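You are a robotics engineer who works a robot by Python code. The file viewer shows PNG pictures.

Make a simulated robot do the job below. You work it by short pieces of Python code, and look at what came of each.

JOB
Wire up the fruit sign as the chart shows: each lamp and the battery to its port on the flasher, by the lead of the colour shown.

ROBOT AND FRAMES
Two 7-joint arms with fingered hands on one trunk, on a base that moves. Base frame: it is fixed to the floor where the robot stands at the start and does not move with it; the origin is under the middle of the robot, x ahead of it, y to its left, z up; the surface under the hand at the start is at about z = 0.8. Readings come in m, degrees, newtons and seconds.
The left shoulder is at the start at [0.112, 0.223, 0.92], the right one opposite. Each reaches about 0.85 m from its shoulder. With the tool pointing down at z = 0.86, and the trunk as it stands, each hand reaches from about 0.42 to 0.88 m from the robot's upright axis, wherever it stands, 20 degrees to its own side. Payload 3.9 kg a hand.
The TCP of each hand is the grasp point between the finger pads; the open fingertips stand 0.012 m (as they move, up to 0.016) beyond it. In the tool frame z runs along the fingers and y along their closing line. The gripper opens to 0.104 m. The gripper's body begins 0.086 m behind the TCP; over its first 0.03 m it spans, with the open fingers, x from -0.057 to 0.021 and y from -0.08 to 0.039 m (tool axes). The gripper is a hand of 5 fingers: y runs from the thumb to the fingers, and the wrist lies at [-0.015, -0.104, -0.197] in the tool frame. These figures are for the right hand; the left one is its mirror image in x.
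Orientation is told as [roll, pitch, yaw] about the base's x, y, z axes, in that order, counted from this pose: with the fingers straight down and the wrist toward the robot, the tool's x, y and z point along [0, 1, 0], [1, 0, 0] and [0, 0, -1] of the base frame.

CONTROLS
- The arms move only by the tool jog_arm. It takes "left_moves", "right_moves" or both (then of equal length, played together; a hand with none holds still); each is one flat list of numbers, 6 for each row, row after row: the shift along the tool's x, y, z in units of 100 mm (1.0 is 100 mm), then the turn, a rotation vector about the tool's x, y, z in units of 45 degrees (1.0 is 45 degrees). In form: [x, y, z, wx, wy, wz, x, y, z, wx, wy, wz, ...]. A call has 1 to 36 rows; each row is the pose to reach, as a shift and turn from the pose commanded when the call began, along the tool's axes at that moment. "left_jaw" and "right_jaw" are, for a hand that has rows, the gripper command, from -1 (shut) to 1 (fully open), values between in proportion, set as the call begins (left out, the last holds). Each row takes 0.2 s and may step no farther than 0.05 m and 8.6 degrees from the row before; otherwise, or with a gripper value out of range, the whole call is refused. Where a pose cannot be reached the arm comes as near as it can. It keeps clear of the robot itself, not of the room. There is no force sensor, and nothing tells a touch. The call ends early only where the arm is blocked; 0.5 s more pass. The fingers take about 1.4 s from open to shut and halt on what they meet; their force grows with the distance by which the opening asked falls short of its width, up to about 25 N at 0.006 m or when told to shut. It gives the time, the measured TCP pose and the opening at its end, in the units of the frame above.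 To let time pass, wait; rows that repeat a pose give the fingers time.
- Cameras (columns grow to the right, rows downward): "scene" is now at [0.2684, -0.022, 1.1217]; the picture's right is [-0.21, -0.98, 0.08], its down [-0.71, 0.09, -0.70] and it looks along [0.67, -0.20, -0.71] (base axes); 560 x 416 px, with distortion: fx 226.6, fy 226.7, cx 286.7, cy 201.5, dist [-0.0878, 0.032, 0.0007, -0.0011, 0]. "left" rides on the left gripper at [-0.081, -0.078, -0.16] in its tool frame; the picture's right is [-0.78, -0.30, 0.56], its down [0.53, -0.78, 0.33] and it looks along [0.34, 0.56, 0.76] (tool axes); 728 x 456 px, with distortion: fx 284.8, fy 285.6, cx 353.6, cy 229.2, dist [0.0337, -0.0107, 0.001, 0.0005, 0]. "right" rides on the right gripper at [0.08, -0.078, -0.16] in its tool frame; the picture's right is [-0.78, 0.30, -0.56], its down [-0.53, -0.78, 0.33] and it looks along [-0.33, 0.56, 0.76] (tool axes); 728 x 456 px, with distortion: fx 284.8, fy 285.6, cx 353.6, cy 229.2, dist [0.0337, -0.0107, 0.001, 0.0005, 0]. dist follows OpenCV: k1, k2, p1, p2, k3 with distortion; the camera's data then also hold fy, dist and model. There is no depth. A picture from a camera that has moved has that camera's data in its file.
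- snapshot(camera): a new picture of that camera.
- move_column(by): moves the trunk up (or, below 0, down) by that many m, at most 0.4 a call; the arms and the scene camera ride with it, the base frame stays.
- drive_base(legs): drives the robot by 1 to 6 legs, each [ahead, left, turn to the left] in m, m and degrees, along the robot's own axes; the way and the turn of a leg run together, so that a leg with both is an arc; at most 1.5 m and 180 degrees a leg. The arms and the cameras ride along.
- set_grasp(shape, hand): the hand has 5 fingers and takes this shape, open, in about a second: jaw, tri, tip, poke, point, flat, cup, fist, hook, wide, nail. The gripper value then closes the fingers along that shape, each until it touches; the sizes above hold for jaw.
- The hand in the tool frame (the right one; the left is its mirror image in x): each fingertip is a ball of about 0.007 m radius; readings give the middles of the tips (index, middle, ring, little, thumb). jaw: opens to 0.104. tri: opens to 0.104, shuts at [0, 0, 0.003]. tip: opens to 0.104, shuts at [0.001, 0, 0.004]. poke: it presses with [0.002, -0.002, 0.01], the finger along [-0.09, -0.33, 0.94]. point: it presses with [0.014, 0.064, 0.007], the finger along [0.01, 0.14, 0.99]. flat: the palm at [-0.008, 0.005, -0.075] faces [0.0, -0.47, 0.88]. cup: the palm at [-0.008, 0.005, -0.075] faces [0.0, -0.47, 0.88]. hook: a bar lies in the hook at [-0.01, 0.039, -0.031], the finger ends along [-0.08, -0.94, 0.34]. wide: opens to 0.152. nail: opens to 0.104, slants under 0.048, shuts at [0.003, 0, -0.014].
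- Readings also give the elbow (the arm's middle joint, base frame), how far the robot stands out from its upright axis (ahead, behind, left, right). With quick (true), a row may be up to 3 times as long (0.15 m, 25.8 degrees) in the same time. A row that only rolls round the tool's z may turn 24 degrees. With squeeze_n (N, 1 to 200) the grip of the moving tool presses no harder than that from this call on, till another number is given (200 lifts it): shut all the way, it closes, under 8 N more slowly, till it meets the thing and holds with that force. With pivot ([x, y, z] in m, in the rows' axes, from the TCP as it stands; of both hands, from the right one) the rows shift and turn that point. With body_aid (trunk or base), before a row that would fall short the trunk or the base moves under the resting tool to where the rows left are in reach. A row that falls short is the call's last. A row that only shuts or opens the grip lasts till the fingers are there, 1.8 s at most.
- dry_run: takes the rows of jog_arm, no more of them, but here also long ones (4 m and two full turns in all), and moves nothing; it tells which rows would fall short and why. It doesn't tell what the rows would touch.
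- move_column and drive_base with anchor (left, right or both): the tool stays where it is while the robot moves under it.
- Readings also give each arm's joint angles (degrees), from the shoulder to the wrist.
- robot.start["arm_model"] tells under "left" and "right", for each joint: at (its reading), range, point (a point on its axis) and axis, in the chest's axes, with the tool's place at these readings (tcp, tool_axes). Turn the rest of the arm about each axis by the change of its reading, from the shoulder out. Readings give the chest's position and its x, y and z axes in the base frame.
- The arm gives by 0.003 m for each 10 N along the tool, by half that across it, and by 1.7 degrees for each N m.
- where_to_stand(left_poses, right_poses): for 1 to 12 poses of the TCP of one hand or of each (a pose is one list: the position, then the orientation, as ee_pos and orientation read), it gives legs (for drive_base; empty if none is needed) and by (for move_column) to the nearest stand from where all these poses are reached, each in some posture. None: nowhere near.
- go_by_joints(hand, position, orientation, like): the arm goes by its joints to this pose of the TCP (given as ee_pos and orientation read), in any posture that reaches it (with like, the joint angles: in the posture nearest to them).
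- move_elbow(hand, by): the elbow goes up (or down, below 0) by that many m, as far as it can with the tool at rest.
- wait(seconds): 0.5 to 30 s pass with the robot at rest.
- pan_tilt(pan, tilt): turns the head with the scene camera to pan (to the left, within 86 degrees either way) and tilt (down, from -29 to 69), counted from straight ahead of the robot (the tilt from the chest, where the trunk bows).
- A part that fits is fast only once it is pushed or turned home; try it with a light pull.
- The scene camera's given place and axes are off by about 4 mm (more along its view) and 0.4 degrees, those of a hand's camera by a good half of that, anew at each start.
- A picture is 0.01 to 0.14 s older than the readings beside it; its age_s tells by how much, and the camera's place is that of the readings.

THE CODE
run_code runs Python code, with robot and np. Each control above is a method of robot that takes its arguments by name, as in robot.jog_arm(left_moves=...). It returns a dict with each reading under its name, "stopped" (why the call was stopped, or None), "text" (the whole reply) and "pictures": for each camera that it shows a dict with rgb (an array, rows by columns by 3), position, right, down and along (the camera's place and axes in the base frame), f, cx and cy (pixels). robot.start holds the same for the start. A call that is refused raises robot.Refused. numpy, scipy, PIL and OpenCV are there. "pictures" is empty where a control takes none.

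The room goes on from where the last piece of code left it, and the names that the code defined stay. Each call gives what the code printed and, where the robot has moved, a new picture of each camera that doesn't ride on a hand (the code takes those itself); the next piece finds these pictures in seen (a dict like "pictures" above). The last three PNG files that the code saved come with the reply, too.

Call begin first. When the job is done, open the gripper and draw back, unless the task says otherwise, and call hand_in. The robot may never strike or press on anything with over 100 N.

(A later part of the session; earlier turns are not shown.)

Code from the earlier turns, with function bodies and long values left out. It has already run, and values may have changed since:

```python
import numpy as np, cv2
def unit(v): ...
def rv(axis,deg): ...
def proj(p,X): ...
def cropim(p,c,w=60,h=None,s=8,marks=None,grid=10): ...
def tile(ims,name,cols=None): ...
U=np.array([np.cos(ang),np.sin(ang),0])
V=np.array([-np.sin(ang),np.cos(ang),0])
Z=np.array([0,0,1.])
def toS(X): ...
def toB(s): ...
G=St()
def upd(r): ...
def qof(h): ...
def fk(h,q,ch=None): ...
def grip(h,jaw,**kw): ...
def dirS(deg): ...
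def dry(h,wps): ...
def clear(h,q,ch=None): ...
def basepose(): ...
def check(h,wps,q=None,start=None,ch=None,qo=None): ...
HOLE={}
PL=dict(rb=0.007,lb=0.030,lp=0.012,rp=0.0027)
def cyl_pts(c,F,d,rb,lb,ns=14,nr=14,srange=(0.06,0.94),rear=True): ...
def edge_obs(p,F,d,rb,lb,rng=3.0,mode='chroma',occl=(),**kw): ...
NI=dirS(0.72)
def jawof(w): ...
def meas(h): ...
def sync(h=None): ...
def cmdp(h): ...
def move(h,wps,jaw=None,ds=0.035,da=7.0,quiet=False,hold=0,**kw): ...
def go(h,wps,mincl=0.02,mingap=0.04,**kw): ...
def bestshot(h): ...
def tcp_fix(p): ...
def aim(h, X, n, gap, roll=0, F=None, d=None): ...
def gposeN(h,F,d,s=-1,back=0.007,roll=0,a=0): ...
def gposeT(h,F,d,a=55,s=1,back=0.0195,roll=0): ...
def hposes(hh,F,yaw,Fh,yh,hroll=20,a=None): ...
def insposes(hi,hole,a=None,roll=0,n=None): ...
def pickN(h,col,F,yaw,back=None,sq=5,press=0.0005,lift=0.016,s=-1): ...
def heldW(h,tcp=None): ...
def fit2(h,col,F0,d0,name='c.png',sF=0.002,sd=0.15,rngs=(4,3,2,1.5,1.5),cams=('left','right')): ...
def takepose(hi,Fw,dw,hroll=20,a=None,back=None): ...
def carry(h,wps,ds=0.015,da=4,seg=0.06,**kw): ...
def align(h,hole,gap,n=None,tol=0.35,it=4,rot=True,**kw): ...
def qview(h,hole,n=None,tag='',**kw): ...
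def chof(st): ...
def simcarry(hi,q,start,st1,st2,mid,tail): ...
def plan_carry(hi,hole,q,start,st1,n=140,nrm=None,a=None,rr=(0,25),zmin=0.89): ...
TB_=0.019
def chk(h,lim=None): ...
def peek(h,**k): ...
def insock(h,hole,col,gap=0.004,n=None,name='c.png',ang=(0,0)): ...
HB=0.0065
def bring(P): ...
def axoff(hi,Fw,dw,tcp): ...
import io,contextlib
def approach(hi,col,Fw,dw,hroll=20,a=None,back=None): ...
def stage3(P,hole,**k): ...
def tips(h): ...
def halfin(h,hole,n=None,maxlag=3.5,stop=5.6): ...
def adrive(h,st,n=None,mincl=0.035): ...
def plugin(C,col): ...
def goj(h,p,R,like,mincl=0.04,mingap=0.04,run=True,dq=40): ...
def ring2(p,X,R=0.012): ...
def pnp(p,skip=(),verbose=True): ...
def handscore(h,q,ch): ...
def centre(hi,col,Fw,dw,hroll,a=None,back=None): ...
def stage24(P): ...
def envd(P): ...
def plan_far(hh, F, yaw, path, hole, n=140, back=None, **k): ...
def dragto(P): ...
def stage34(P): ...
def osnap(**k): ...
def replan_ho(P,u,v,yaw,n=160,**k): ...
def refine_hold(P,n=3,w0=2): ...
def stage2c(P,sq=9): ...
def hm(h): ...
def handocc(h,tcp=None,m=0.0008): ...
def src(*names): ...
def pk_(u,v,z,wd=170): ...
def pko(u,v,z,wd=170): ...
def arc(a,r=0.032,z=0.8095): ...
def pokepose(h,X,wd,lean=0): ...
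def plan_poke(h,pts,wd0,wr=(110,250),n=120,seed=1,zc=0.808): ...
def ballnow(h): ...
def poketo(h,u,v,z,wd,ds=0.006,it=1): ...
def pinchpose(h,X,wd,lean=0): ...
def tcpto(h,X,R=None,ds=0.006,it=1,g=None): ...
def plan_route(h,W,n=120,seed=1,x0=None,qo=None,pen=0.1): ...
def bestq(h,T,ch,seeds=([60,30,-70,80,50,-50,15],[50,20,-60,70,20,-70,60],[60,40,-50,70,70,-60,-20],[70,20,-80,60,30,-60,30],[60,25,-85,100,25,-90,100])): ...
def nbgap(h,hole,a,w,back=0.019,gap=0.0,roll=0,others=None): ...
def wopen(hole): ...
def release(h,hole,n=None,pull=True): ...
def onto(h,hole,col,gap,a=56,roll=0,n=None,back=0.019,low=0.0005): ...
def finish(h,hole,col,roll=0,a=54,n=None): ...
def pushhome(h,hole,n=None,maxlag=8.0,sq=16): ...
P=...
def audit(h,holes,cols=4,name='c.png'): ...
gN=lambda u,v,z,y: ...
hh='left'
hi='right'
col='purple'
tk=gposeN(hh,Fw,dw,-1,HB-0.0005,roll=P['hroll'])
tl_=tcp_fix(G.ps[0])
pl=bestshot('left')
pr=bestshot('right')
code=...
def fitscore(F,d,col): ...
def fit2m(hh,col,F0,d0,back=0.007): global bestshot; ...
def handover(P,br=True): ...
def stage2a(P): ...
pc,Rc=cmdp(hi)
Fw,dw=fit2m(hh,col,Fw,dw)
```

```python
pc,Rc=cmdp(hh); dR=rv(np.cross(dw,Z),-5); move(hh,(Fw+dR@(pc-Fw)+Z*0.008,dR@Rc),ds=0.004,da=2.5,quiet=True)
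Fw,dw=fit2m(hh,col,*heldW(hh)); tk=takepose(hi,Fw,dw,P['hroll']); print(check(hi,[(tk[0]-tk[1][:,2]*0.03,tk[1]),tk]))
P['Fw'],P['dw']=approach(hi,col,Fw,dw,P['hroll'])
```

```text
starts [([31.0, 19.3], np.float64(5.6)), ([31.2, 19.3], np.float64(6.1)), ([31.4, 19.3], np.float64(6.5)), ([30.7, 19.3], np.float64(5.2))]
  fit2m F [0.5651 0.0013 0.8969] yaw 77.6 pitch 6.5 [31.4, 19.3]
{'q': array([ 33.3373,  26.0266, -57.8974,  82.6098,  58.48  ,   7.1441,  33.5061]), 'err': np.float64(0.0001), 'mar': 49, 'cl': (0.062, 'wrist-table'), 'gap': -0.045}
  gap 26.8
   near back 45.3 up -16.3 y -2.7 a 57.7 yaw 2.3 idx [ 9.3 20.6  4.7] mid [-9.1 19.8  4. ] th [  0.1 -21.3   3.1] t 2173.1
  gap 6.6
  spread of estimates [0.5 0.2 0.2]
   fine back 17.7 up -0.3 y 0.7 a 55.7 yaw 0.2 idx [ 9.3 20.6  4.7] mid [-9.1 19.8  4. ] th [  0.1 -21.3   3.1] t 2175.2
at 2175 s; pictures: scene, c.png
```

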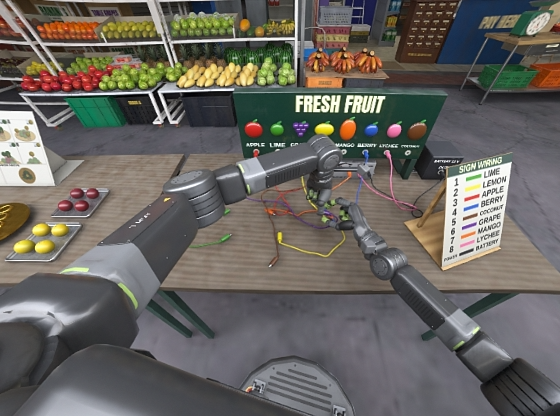

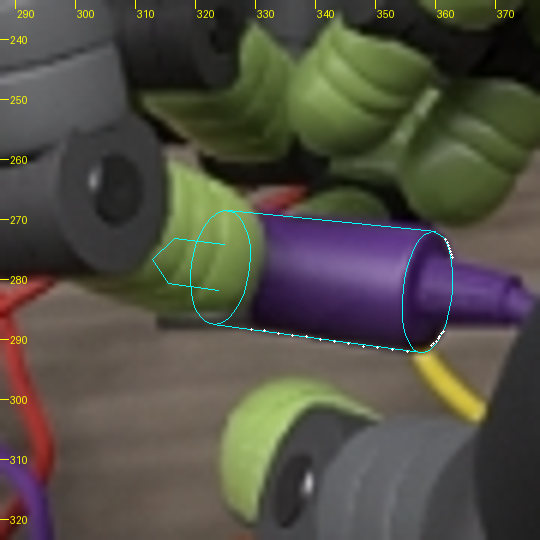

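```python
stage2c(P)
C=stage3(P,'p6',zmin=0.91); G.C=C
```

```text
closed idx [ 9.5 10.6  4. ] mid [-8.4  8.2  4.5] th [  0.1 -12.4   2.9] t 2177.1
  closed idx [ 7.8 10.   4.1] mid [-8.2 10.2  3.7] th [ -0.3 -11.3   3.9] t 2181.7
   free back 17.6 up 0.5 y 1.3 a 60.9 yaw -4.0 idx [8.9 9.8 4.2] mid [-8.7 10.   3.8] th [  0.5 -10.9   2.9] t 2185.5
   free back 17.4 up 0.9 y 1.1 a 61.2 yaw -4.7 idx [9.4 9.4 3.8] mid [-8.7 10.   3.8] th [  0.5 -10.9   2.9] t 2186.7
  inhand dx [-0.1  0.1 -0.2] rot [-0.1 -1.2] n 38 res 0.09 open 0.0052
   more back 17.3 up 1.0 y 1.2 a 62.0 yaw -5.2 idx [9.4 9.4 3.8] mid [-8.7 10.   3.8] th [  0.5 -10.9   2.9] t 2187.2
   more back 17.7 up 0.2 y 1.6 a 62.5 yaw -3.5 idx [9.4 9.4 3.8] mid [-9.2  9.4  5.1] th [  0.5 -10.9   2.9] t 2187.8
  inhand dx [-0.3  0.1 -0.1] rot [-1.1 -0. ] n 37 res 0.09 open 0.0061
  reach left [ 73.  82. -41. 131.  76. -72.  95.] ((0.1725, 'sign'), 0.178, 13) elbow off 0.008
    at [0.495 0.244 1.2  ] [ 74.  82. -42. 131.  76. -72.  95.] t 2193.5
  inhand dx [-0.4  0.  -0. ] rot [-1.1  1.1] n 37 res 0.09 open 0.0063
carry: stand [ 0.016  0.248 27.026] roll 0 mid [ 0.625 -0.047  0.928] 70 score 0.84
     right [ 37.  16. -31.  82.  54. -38.  48.] (0.081, 'wrist-easel')
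     right [-34.  49.  39.  94. 108. -30.  17.] (0.081, 'wrist-easel')
     right [ 26.  -2.  51.  87. -44. -35.  99.] (0.073, 'fore-table')
     right [ 39.   6.  54.  61. -65. -26. 116.] (0.055, 'flange-table')
at 2193 s; pictures: scene, ho.png
```

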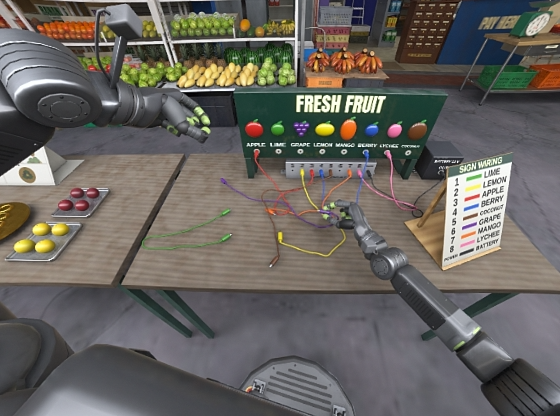

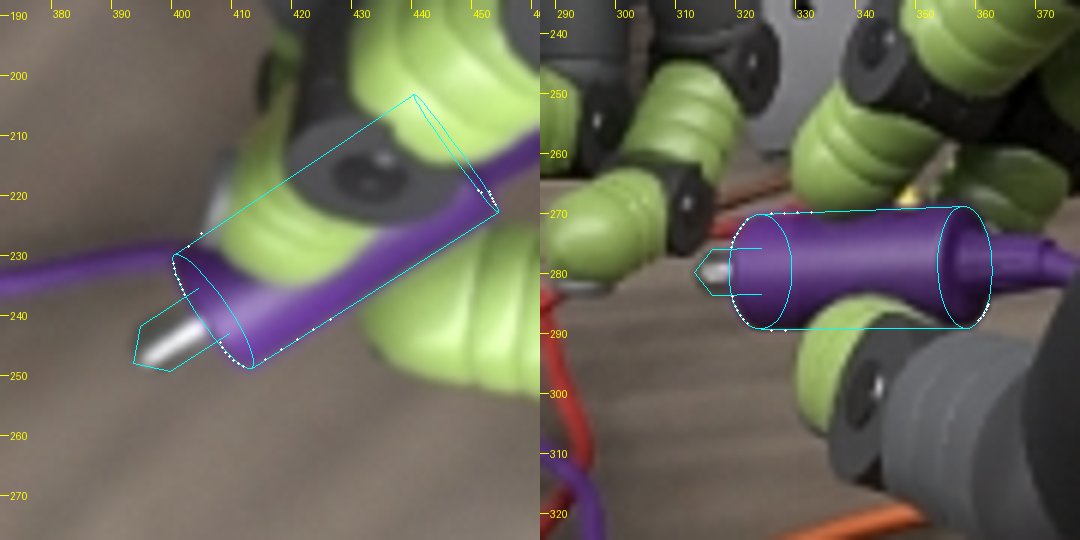

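```python
hi='right'; print(qof(hi).round(0),basepose())
for (u,v,z,yw) in ((0.60,-0.03,0.92,35),(0.58,-0.02,0.92,45),(0.57,0.0,0.93,35),(0.62,-0.04,0.92,25)):
    T=aim(hi,toB([u,v,z]),dirS(yw),0,0); print((u,v,z,yw),check(hi,[T]))
dry(hi,[aim(hi,toB([0.60,-0.03,0.92]),dirS(35),0,0)])
```

```text
[ 30.  25. -54.  84.  57.   4.  32.] (np.float64(0.025640989650284367), np.float64(0.07858746496582016), -13.2)
(0.6, -0.03, 0.92, 35) {'q': array([ 10.0965, -22.5148, -11.4204,  96.9472, -26.2963, -42.0423,  77.6949]), 'err': np.float64(0.0), 'mar': 0, 'cl': (0.073, 'wrist-table'), 'gap': 0.246}
(0.58, -0.02, 0.92, 45) {'q': array([  8.1733, -23.    ,  -6.6129, 101.1887,  -5.9796, -43.9407,  54.9654]), 'err': np.float64(0.0001), 'mar': 0, 'cl': (0.077, 'wrist-table'), 'gap': 0.265}
(0.57, 0.0, 0.93, 35) {'q': array([  4.7992, -23.    , -17.967 , 102.6898, -31.9557, -45.0504,  82.1235]), 'err': np.float64(0.0001), 'mar': 0, 'cl': (0.075, 'wrist-table'), 'gap': 0.222}
(0.62, -0.04, 0.92, 25) {'q': array([ 13.7263, -23.    , -14.9476,  90.5141, -45.4132, -45.0902,  99.3171]), 'err': np.float64(0.0001), 'mar': 0, 'cl': (0.072, 'wrist-table'), 'gap': 0.229}
at 2193 s; pictures: scene
```

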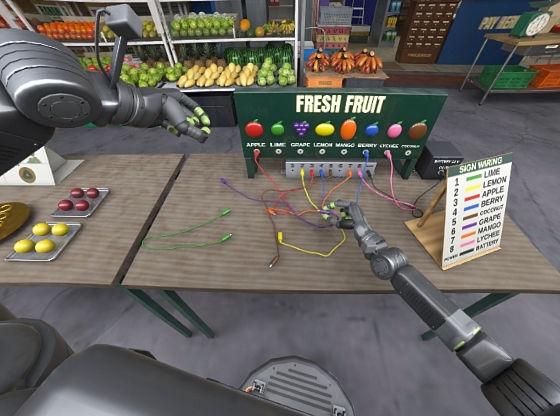

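```python
carry(hi,[aim(hi,toB([0.585,-0.01,0.92]),dirS(70),0,0)],seg=0.05); print(toS(fk(hi,qof(hi))[2][3]),clear(hi,qof(hi)))
T=aim(hi,toB([0.60,-0.03,0.92]),dirS(52),0,0); print(check(hi,[T]))
```

```text
carry check {'q': array([ 23.5262,   5.3848, -20.9471,  90.921 ,  36.1178, -45.211 ,  49.4478]), 'err': np.float64(0.0002), 'mar': 28, 'cl': (0.083, 'flange-table'), 'gap': 0.308}
  inhand dx [-0.4 -0.3  0.3] rot [-2.4  0.6] n 39 res 0.08 open 0.0054
  inhand dx [-0.4 -0.4  0.3] rot [-2.4  0.6] n 39 res 0.05 open 0.0054
  t 2197.3 [ 26.  12. -29.  92.  36. -41.  59.]
[ 0.1256 -0.2301  0.9263] (0.133, 'flange-table')
{'q': array([ 17.7751,  -0.8633, -20.3061,  95.6673,   4.8852, -42.7639,  73.8877]), 'err': np.float64(0.0001), 'mar': 22, 'cl': (0.129, 'flange-table'), 'gap': 0.29}
at 2197 s; pictures: scene, carry.png
```

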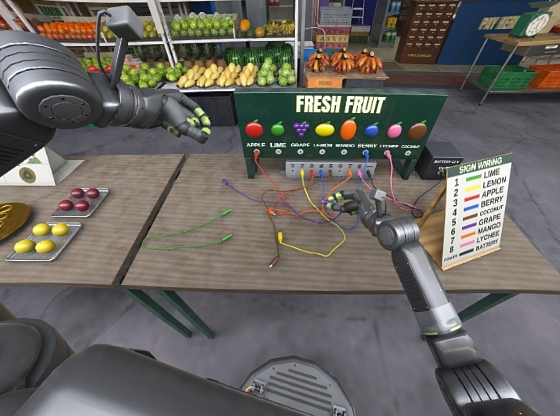

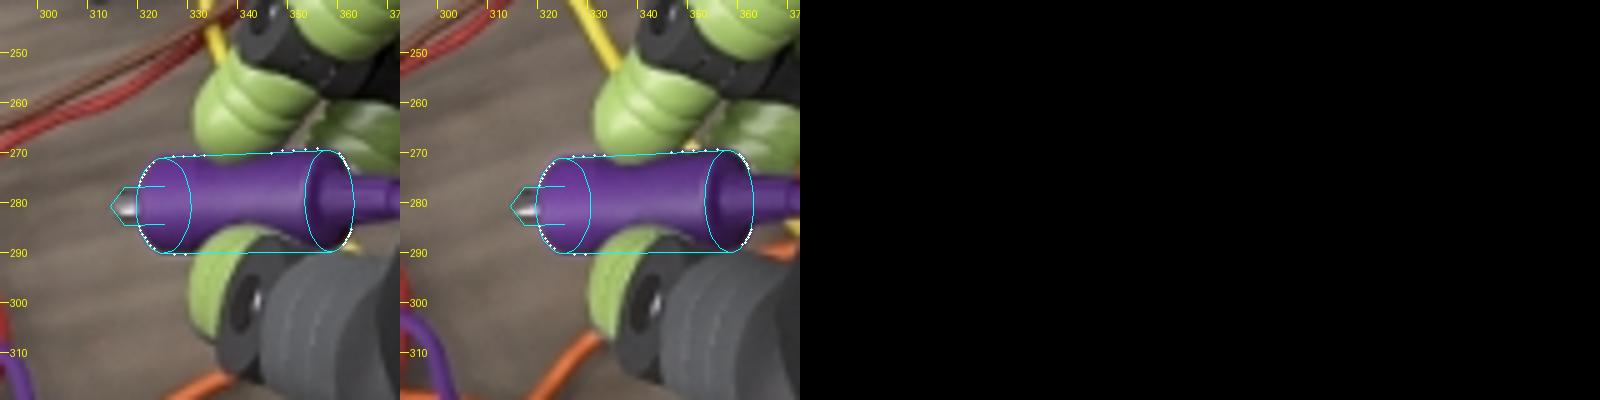

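```python
r=upd(robot.move_elbow(hand='right',by=0.05)); sync(); print(r['stopped'],qof(hi).round(0),toS(fk(hi,qof(hi))[2][3]),clear(hi,qof(hi))); peek(hi)
C=plan_carry(hi,'p6',qof(hi),cmdp(hi),basepose(),a=G.held[hi]['a']+2,zmin=0.91); G.C=C
```

```text
None [ 38.  25. -51.  92.  30. -30.  86.] [ 0.1486 -0.3048  0.9751] (0.132, 'flange-table')
  inhand dx [-0.3 -0.4  0.3] rot [-2.6  0.6] n 39 res 0.05 open 0.0054
carry: stand [ 0.016  0.077 22.936] roll 0 mid [ 0.627 -0.051  0.933] 70 score 0.89
     right [ 53.  30. -62.  81.  57. -19.  72.] (0.076, 'wrist-easel')
     right [-11.  63.  -3. 109.  21. -17. 114.] (0.076, 'wrist-easel')
     right [ 23.   3.   5.  80. -59. -63. 140.] (0.071, 'fore-table')
     right [ 39.   7.   4.  51. -63. -56. 152.] (0.053, 'flange-table')
at 2198 s; pictures: scene
```

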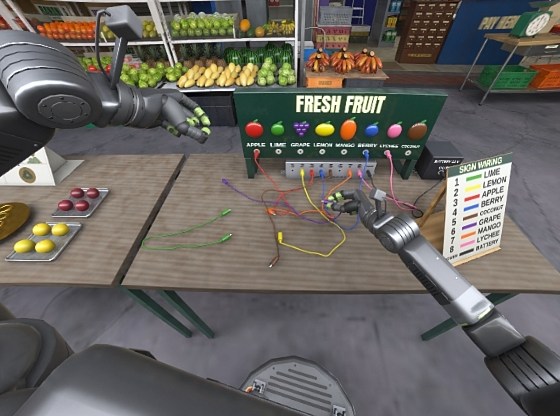

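```python
a_=G.held[hi]['a']+3; res_=[]
for st in ((0.088,0.091,2.6),(0.08,0.09,10),(0.08,0.12,5),(0.10,0.14,0),(0.08,0.06,12)):
    for ym in (34,45):
        Fm_=toB([0.615,-0.04,0.915]); mid=gposeT(hi,Fm_,dirS(ym),a_,1,TB_,0); s,Q=simcarry(hi,qof(hi),cmdp(hi),np.array(basepose()),st,mid,insposes(hi,'p6',a_,0,None))
        res_.append((s,st,ym)); print(st,ym,round(s,2),[q.round(0).astype(int).tolist() for q in (Q or [])[::3]])
```

```text
(0.088, 0.091, 2.6) 34 0.15 [[21, 1, -31, 96, -23, -48, 108], [40, -7, -9, 49, -69, -55, 155]]
(0.088, 0.091, 2.6) 45 0.09 [[25, 11, -34, 95, -5, -41, 101], [40, -8, -8, 49, -70, -54, 154]]
(0.08, 0.09, 10) 34 0.34 [[21, 1, -31, 96, -23, -48, 108], [35, -2, -5, 57, -66, -56, 151]]
(0.08, 0.09, 10) 45 0.26 [[25, 11, -34, 95, -5, -41, 101], [35, -3, -3, 57, -67, -56, 151]]
(0.08, 0.12, 5) 34 0.38 [[21, 1, -31, 96, -23, -48, 108], [38, -3, -6, 52, -66, -53, 152]]
(0.08, 0.12, 5) 45 0.3 [[25, 11, -34, 95, -5, -41, 101], [38, -4, -5, 52, -67, -52, 151]]
(0.1, 0.14, 0) 34 0.25 [[21, 1, -31, 96, -23, -48, 108], [37, -5, -8, 54, -65, -51, 150]]
(0.1, 0.14, 0) 45 0.16 [[25, 11, -34, 95, -5, -41, 101], [37, -6, -6, 54, -67, -50, 149]]
(0.08, 0.06, 12) 34 0.24 [[21, 1, -31, 96, -23, -48, 108], [35, -3, -5, 57, -67, -59, 153]]
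(0.08, 0.06, 12) 45 0.17 [[25, 11, -34, 95, -5, -41, 101], [35, -4, -3, 57, -68, -58, 152]]
at 2198 s; pictures: none, as the robot has not moved
```

```python
carry(hi,[aim(hi,toB([0.605,-0.035,0.92]),dirS(40),0,0)],seg=0.05); print(toS(fk(hi,qof(hi))[2][3]),clear(hi,qof(hi)))
r=upd(robot.move_elbow(hand='right',by=0.05)); sync(); print(r['stopped'],qof(hi).round(0),toS(fk(hi,qof(hi))[2][3]),clear(hi,qof(hi))); peek(hi)
C=plan_carry(hi,'p6',qof(hi),cmdp(hi),basepose(),a=G.held[hi]['a']+3,zmin=0.91); G.C=C
```

```text
carry check {'q': array([ 20.4998,   3.5549, -32.7778,  96.3931, -18.8795, -48.8332, 106.7061]), 'err': np.float64(0.0001), 'mar': 27, 'cl': (0.128, 'flange-table'), 'gap': 0.265}
  inhand dx [-0.4 -0.7  0.6] rot [-4.4  0.5] n 39 res 0.08 open 0.0065
  inhand dx [-0.4 -0.7  0.6] rot [-4.7  0.3] n 39 res 0.09 open 0.0065
  t 2201.6 [ 24.   9. -39.  97. -18. -51. 115.]
[ 0.1204 -0.2096  0.9177] (0.13, 'flange-table')
None [ 38.  20. -60.  96. -16. -57. 137.] [ 0.158  -0.2795  0.967 ] (0.13, 'flange-table')
  inhand dx [-0.1 -0.5  0.4] rot [-3.2 -0.4] n 38 res 0.07 open 0.0066
carry: stand [ 0.165  0.173 -8.325] roll 0 mid [ 0.623 -0.068  0.91 ] 66 score 0.91
     right [ 59.  35. -79.  82.  20. -11. 120.] (0.076, 'wrist-easel')
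     right [ 28.  65. -54. 109.   8.  -6. 126.] (0.076, 'wrist-easel')
     right [ 19.   7. -28.  90. -48. -65. 141.] (0.065, 'fore-table')
     right [ 32.   2. -28.  66. -51. -58. 149.] (0.051, 'flange-table')
at 2203 s; pictures: scene, carry.png
```

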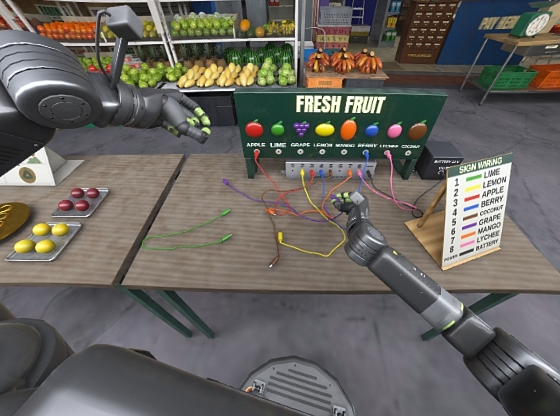

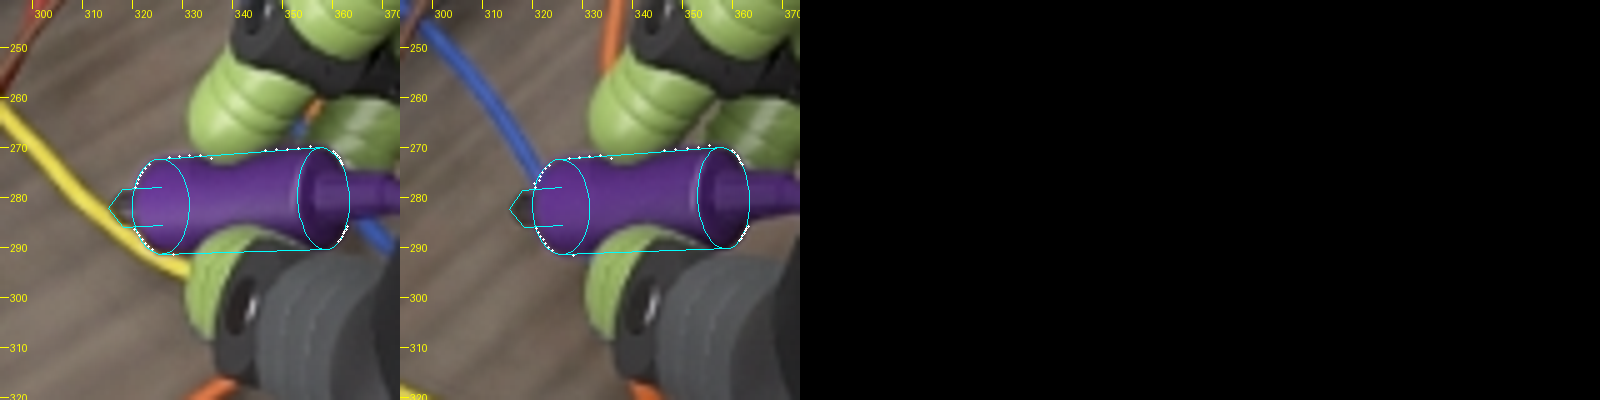

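```python
a_=G.held[hi]['a']+4; res_=[]
for st in ((0.088,0.091,2.6),(0.08,0.09,10),(0.08,0.12,5),(0.10,0.14,0),(0.08,0.14,10),(0.08,0.10,18),(0.12,0.18,-5),(0.10,0.18,5)):
    s,Q=simcarry(hi,qof(hi),cmdp(hi),np.array(basepose()),st,cmdp(hi),insposes(hi,'p6',a_,0,None))
    res_.append((s,st)); print(st,round(s,2),[q.round(0).astype(int).tolist() for q in (Q or [])[1:]])
```

```text
(0.088, 0.091, 2.6) 0.19 [[22, 42, -51, 123, -24, -70, 147], [35, 15, -47, 78, -38, -82, 160], [47, 6, -47, 48, -39, -68, 168]]
(0.08, 0.09, 10) 0.22 [[16, 49, -47, 126, -25, -73, 153], [31, 23, -43, 83, -36, -85, 162], [43, 15, -44, 57, -36, -72, 167]]
(0.08, 0.12, 5) 0.22 [[19, 49, -48, 124, -22, -67, 151], [33, 21, -44, 80, -35, -80, 161], [45, 12, -45, 52, -36, -67, 167]]
(0.1, 0.14, 0) 0.28 [[20, 49, -49, 124, -21, -64, 149], [33, 20, -46, 81, -36, -78, 160], [45, 11, -47, 53, -37, -65, 166]]
(0.08, 0.14, 10) 0.25 [[11, 58, -43, 127, -23, -67, 159], [29, 29, -41, 86, -32, -82, 163], [41, 21, -43, 60, -33, -69, 166]]
(0.08, 0.1, 18) 0.19 [[6, 59, -42, 131, -27, -76, 163], [25, 33, -39, 91, -32, -89, 165], [36, 27, -40, 68, -32, -77, 168]]
(0.12, 0.18, -5) 0.36 [[20, 52, -49, 124, -19, -57, 149], [33, 21, -46, 83, -35, -74, 158], [44, 11, -47, 55, -37, -62, 164]]
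(0.1, 0.18, 5) 0.32 [[11, 62, -43, 127, -22, -60, 160], [29, 30, -42, 88, -32, -78, 162], [40, 22, -43, 62, -33, -66, 165]]
at 2203 s; pictures: none, as the robot has not moved
```

```python
r=upd(robot.move_elbow(hand='right',by=-0.022)); sync(); print(qof(hi).round(0))
for st in ((0.10,0.14,0),(0.08,0.14,10),(0.12,0.18,-5),(0.10,0.18,5),(0.10,0.16,8)):
    s,Q=simcarry(hi,qof(hi),cmdp(hi),np.array(basepose()),st,cmdp(hi),insposes(hi,'p6',a_,0,None))
    res_.append((s,st)); print(st,round(s,2),[q.round(0).astype(int).tolist() for q in (Q or [])[1:]],clear(hi,Q[-1],chof(st)))
```

```text
[ 32.  16. -51.  97. -17. -55. 128.]
(0.1, 0.14, 0) 0.49 [[11, 43, -38, 124, -20, -61, 139], [28, 14, -35, 82, -43, -73, 153], [42, 7, -36, 53, -45, -62, 161]] (0.048, 'flange-table')
(0.08, 0.14, 10) 0.49 [[2, 51, -29, 127, -22, -63, 148], [24, 23, -30, 86, -40, -77, 155], [37, 17, -31, 60, -41, -65, 161]] (0.048, 'flange-table')
(0.12, 0.18, -5) 0.59 [[11, 46, -37, 124, -17, -55, 138], [27, 15, -35, 83, -41, -69, 151], [41, 7, -37, 56, -44, -59, 159]] (0.048, 'flange-table')
(0.1, 0.18, 5) 0.57 [[1, 54, -29, 127, -20, -57, 148], [23, 24, -30, 88, -38, -73, 154], [36, 17, -32, 62, -40, -62, 159]] (0.048, 'flange-table')
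(0.1, 0.16, 8) 0.56 [[-1, 54, -28, 129, -23, -61, 149], [22, 24, -30, 90, -39, -76, 155], [35, 18, -31, 65, -40, -66, 160]] (0.048, 'flange-table')
at 2204 s; pictures: scene
```

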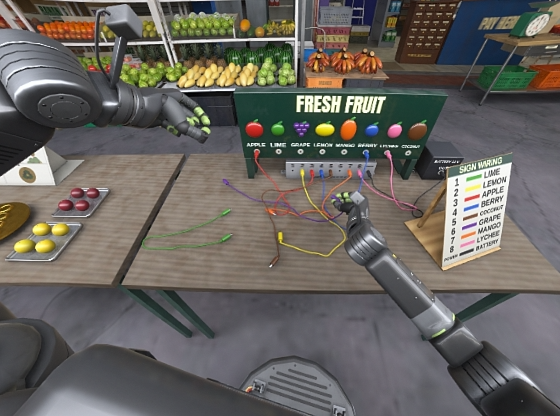

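```python
def stage4b(hi,hole,st=None,roll=0,n=None):
    n=NI if n is None else n
    if st is not None: adrive(hi,st,mincl=0.03); peek(hi)
    carry(hi,[aim(hi,HOLE[hole]+Z*0.02,n,0.08,roll),aim(hi,HOLE[hole],n,0.028,roll)],seg=0.08)
    with contextlib.redirect_stdout(io.StringIO()): align(hi,hole,0.019,n,it=1); e=align(hi,hole,0.013,n,it=4,tol=0.45)
    G.sims=[]; qview(hi,hole,n,tag='aligned'); print('  q',qof(hi).round(0),clear(hi,qof(hi)),tips(hi))
stage4b(hi,'p6',(0.11,0.18,0))
```

```text
base [ 0.065  0.13  -6.2  ] [ 21.  32. -44. 112. -17. -56. 132.] pred [ 23.  33. -44. 114. -16. -58. 132.] (0.191, 'palm-easel') tcp [ 0.589 -0.048  0.923] 
  base [ 0.114  0.178 -0.3  ] [  5.  49. -33. 124. -19. -55. 142.] pred [  6.  50. -32. 126. -19. -55. 142.] (0.191, 'palm-easel') tcp [ 0.588 -0.047  0.922] 
  inhand dx [ 0.5 -0.3  0.3] rot [-4.   2.4] n 38 res 0.06 open 0.0034
  carry check {'q': array([ 34.1228,  11.8295, -33.6248,  62.8676, -42.7271, -64.3247, 157.7943]), 'err': np.float64(0.0001), 'mar': 14, 'cl': (0.05, 'flange-table'), 'gap': 0.437}
  inhand dx [ 0.5 -0.1  0.2] rot [-3.8  2.2] n 38 res 0.06 open 0.0041
  inhand dx [ 0.   0.4 -0.2] rot [-5.9  0.3] n 37 res 0.1 open 0.0044
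  inhand dx [ 0.1  0.5 -0.2] rot [-7.2  0.4] n 37 res 0.09 open 0.0044
  t 2215.7 [ 34.  12. -34.  63. -43. -65. 157.]
   aligned gap 12.6 tip [ 0.5 -0.1] dir [ 0.  -0.4] lag [ 2.  -1.8 -1.3] slip [ 0.1  0.5 -0.1] [-7.4  0.6] holes 5 n 37 open 0.0044
  q [ 37.   9. -34.  56. -47. -63. 164.] (0.045, 'flange-table') idx [8.7 9.7 4.2] mid [-8.7  8.4  3.9] th [ -0.4 -10.7   2.8] t 2225.4
at 2227 s; pictures: scene, carry.png, c.png
```

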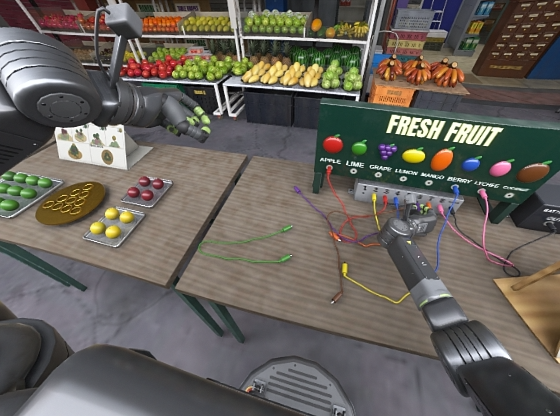

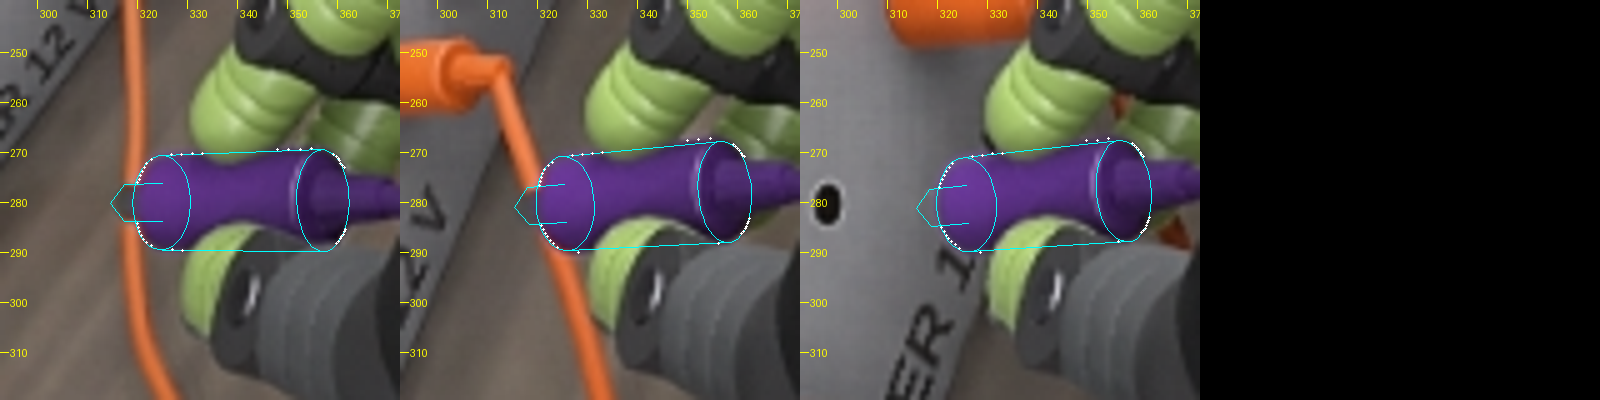

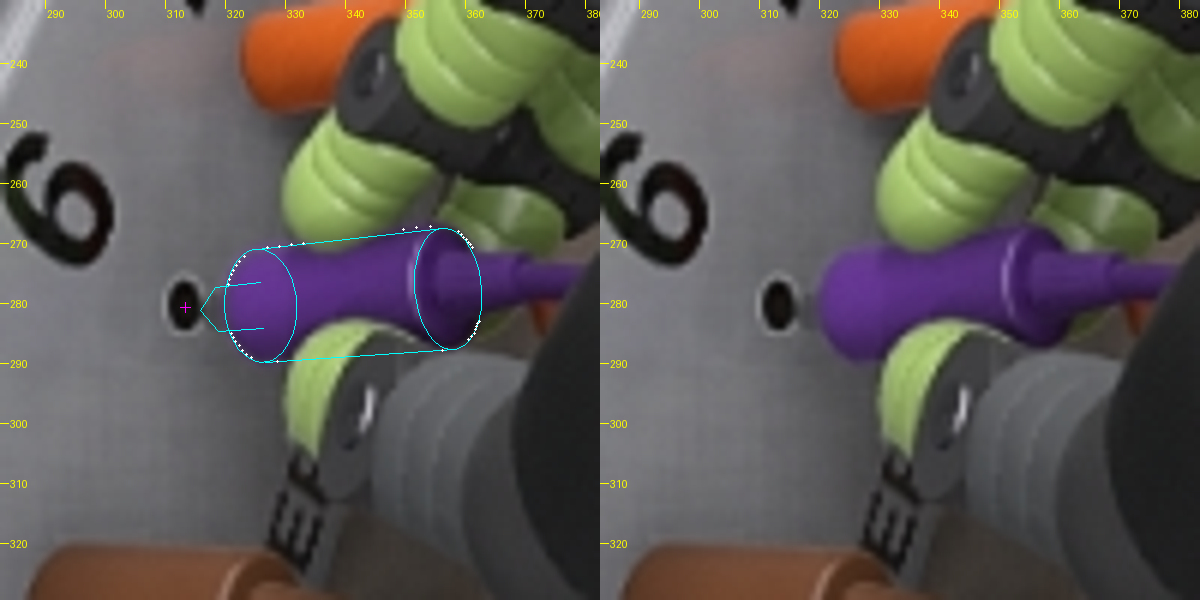

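```python
h='right'; hole='p6'; ok=halfin(h,hole); print(ok,tips(h))
```

```text
start gap 12.6 tip [ 0.5 -0.1] dir [ 0.  -0.4] lag [ 2.  -1.8 -1.3] slip [ 0.1  0.5 -0.1] [-7.4  0.6] holes 5 n 37 open 0.0044
   +1.2 gap 11.6 tip [ 0.1 -1.1] dir [-0.1 -0.5] lag [ 1.7 -1.9 -2.3] slip [ 0.1  0.5 -0.2] [-7.6  0.7] holes 5 n 37 open 0.0044
   +1.2 gap 10.9 tip [0.4 0.2] dir [-0.  -0.3] lag [ 1.3 -1.7 -1.5] slip [ 0.   0.5 -0.1] [-7.3  0.6] holes 5 n 37 open 0.0044
   +1.2 gap 10.0 tip [0.1 0.3] dir [-0.1 -0.7] lag [ 1.  -1.9 -1.2] slip [ 0.1  0.5 -0.1] [-7.7  0.7] holes 5 n 37 open 0.0044
   +1.2 gap 9.3 tip [0.1 1. ] dir [-0.1  0.2] lag [ 0.5 -1.9 -1. ] slip [ 0.1  0.5 -0.2] [-6.8  0.8] holes 5 n 37 open 0.0044
   +1.2 gap 8.2 tip [0.1 1. ] dir [-0.2 -0.3] lag [ 0.5 -1.9 -0.7] slip [-0.   0.5 -0.1] [-7.4  0.7] holes 5 n 37 open 0.0045
   +1.2 gap 7.6 tip [0.1 1. ] dir [-0. -1.] lag [ 0.  -1.9 -0.4] slip [-0.2  0.5 -0.1] [-8.   0.6] holes 5 n 37 open 0.0045
   +1.5 gap 6.7 tip [0.2 1. ] dir [ 0.1 -1.7] lag [-0.3 -1.8 -0.1] slip [-0.4  0.6 -0.2] [-8.7  0.4] holes 5 n 38 open 0.0045
   +1.5 gap 6.3 tip [0.1 1. ] dir [-0.1 -1.4] lag [-1.3 -1.7 -0.3] slip [-0.5  0.7 -0.2] [-8.4  0.5] holes 5 n 36 open 0.005
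   +1.5 gap 5.5 tip [0.3 1.2] dir [ 0.5 -2.7] lag [-1.7 -1.7  0.5] slip [-0.8  0.7 -0.2] [-9.6 -0.1] holes 5 n 35 open 0.0051
True idx [8.7 9.7 4.2] mid [-8.7  8.4  3.9] th [ -0.4 -10.7   2.8] t 2237.1
at 2237 s; pictures: scene, c.png
```

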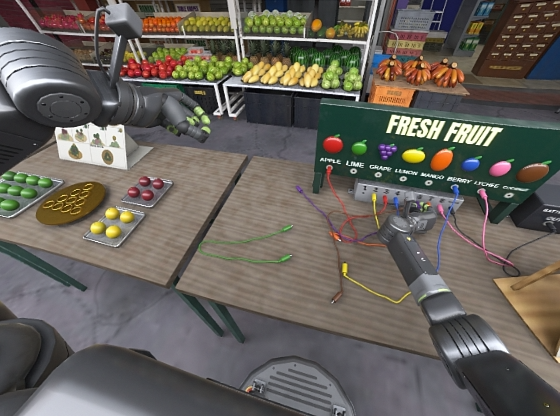

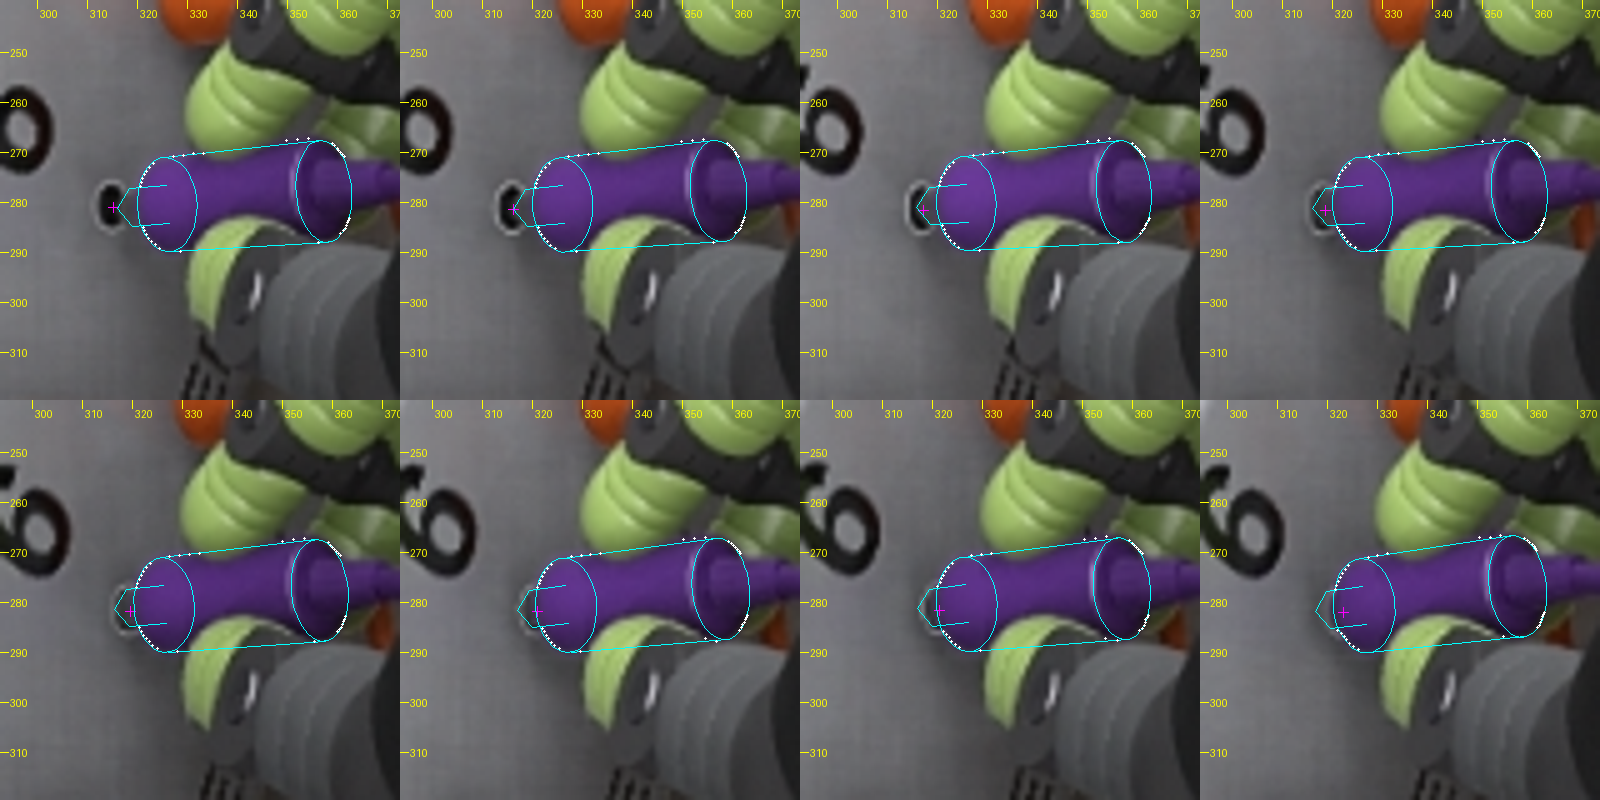

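```python
ok=finish(h,hole,'purple',a=57); print(ok,tips(h))
```

```text
-2.0 gap 5.3 tip [0.1 0.9] dir [ 0.  -2.6] lag [ 0.1 -1.6  0.1] slip [-0.5  0.8 -0.3] [-9.6  0.5] holes 5 n 37 open 0.0051
  in socket p6 gap 5.8 tilt(left,up) [ 7.4 -5.3] off [-0.4  0.5] n 45 res 0.09 holes 5
  regrip err [-1.5 -7.   2.4] 19.6
  in socket p6 gap 6.2 tilt(left,up) [ 5.8 -6.8] off [-0.4  0.3] n 52 res 0.06 holes 4
  regrip err [ 0.6 -2.1  0.7] 2.2
  in socket p6 gap 6.2 tilt(left,up) [ 6.3 -6.2] off [-0.4  0.3] n 56 res 0.07 holes 4
  regrip err [ 0.9 -0.5 -0.3] 0.9
  in socket p6 gap 6.2 tilt(left,up) [ 6.  -6.7] off [-0.3  0.3] n 56 res 0.07 holes 5
  in socket p6 gap 6.1 tilt(left,up) [ 6.  -5.5] off [-0.3  0.2] n 31 res 0.06 holes 5
  in socket p6 gap 6.7 tilt(left,up) [ 3.  -1.5] off [-0.2  0.1] n 28 res 0.11 holes 5
  in socket p6 gap 6.8 tilt(left,up) [ 3.2 -2.1] off [-0.2  0.1] n 27 res 0.1 holes 5
  a 59 open 0.0032 [[0.0085, 0.0041, 0.0043], [-0.0078, 0.0092, 0.0049]] [-0.0002, -0.0143, 0.0032]
   start gap 6.7 tip [-0.2  0. ] dir [ 2.7 -2. ] lag [ 0.1 -1.1  0.9] slip [0.1 0.  0. ] [0.1 0.4] holes 5 n 35 open 0.0032
   +1.5 gap 6.8 tip [-0.1  0.2] dir [ 2.8 -2.8] lag [-0.8 -1.3  1.6] slip [-0.6  0.1  0. ] [-0.7  0.3] holes 5 n 34 open 0.0011
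   +1.5 gap 6.8 tip [-0.1  0.2] dir [ 2.5 -1.9] lag [-2.3 -1.5  1.5] slip [-0.7  0.   0. ] [0.  0.5] holes 5 n 34 open 0.0011
   +1.5 gap 6.6 tip [-0.2  0. ] dir [ 2.7 -2. ] lag [-3.3 -2.   1.6] slip [-0.9  0.   0. ] [-0.1  0.3] holes 5 n 34 open 0.0011
   +1.5 gap 6.5 tip [-0.1  0.2] dir [ 3.  -1.9] lag [-4.4 -2.5  2. ] slip [-1.3 -0.1  0.1] [0.1 0. ] holes 5 n 32 open 0.0011
   +1.5 gap 6.6 tip [-0.3  0.1] dir [ 1.9 -1.5] lag [-5.6 -2.6  1.9] slip [-1.7 -0.1  0.1] [0.6 1. ] holes 5 n 33 open 0.0011
   +1.5 gap 6.5 tip [-0.2 -0.1] dir [ 1.6 -1.4] lag [-6.7 -2.6  1.8] slip [-1.9 -0.1  0.1] [0.7 1.2] holes 5 n 32 open 0.0011
   +1.5 gap 6.4 tip [-0.6 -0.6] dir [ 0.1 -1.5] lag [-7.6 -2.4  1.5] slip [-2.4 -0.2  0.2] [0.7 2.5] holes 5 n 33 open 0.0011
   +1.5 gap 6.4 tip [-0.7 -0.4] dir [-0.4 -1.1] lag [-8.8 -2.3  1.7] slip [-2.8 -0.2  0.2] [1.1 3.1] holes 5 n 35 open 0.0011
  too much lag, slip or drift
  NOT home
False idx [8.2 2.2 3.4] mid [-9.2 11.2  4.8] th [ -2.9 -12.6   2.8] t 2256.0
at 2256 s; pictures: scene, c.png
```

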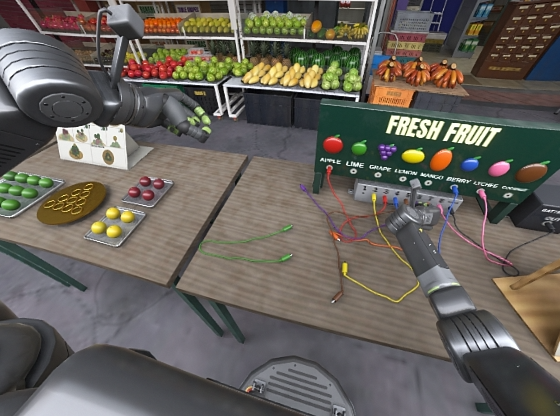

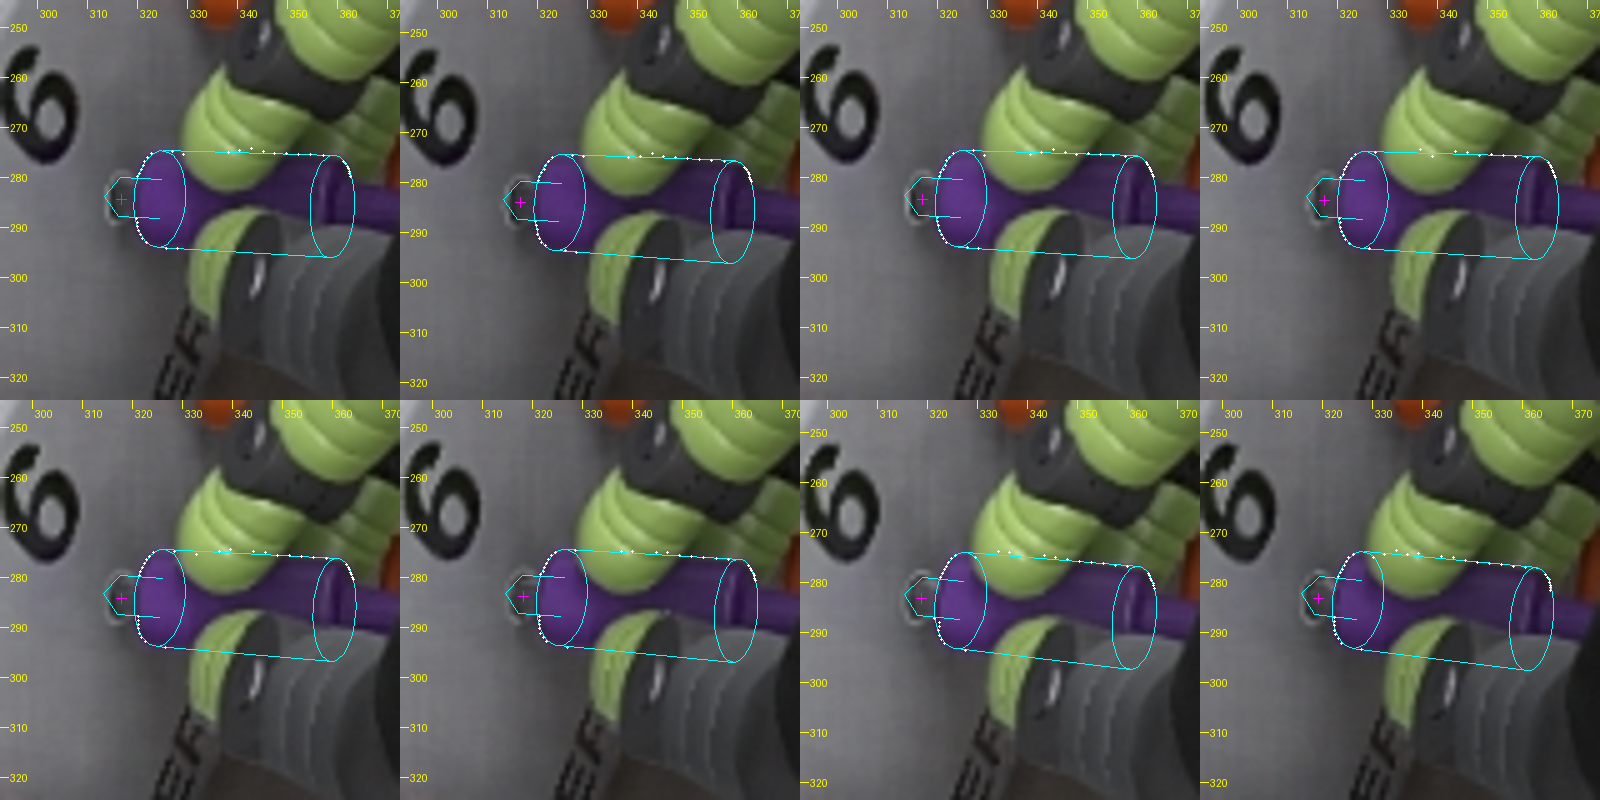

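```python
pc,Rc=cmdp(h); move(h,(pc-NI*0.0075,Rc),ds=0.002,quiet=True); L=qview(h,hole,tag='relaxed'); grip(h,jawof(0.020)); G.held.pop(h)
F,d,tc,g=insock(h,hole,'purple',0.0064); print(np.round(axoff(h,F,d,tc),4),tips(h)); tile([cropim(G.lastp,(345,270),130,130,7)],'s.png')
```

```text
relaxed gap 6.4 tip [-0.2 -0. ] dir [ 0.2 -1.3] lag [-1.7 -2.   2.1] slip [-2.4 -0.1  0.1] [0.6 2.7] holes 5 n 34 open 0.001
  in socket p6 gap 6.4 tilt(left,up) [-0.6 -2.3] off [-0.1  0. ] n 56 res 0.06 holes 5
[ 0.0128  0.0006  0.0001 58.8024  0.6896] idx [ 9.1 17.9  3.6] mid [-8.7 15.9  3.5] th [  0.  -18.3   3.4] t 2258.9
at 2259 s; pictures: scene, c.png, s.png
```

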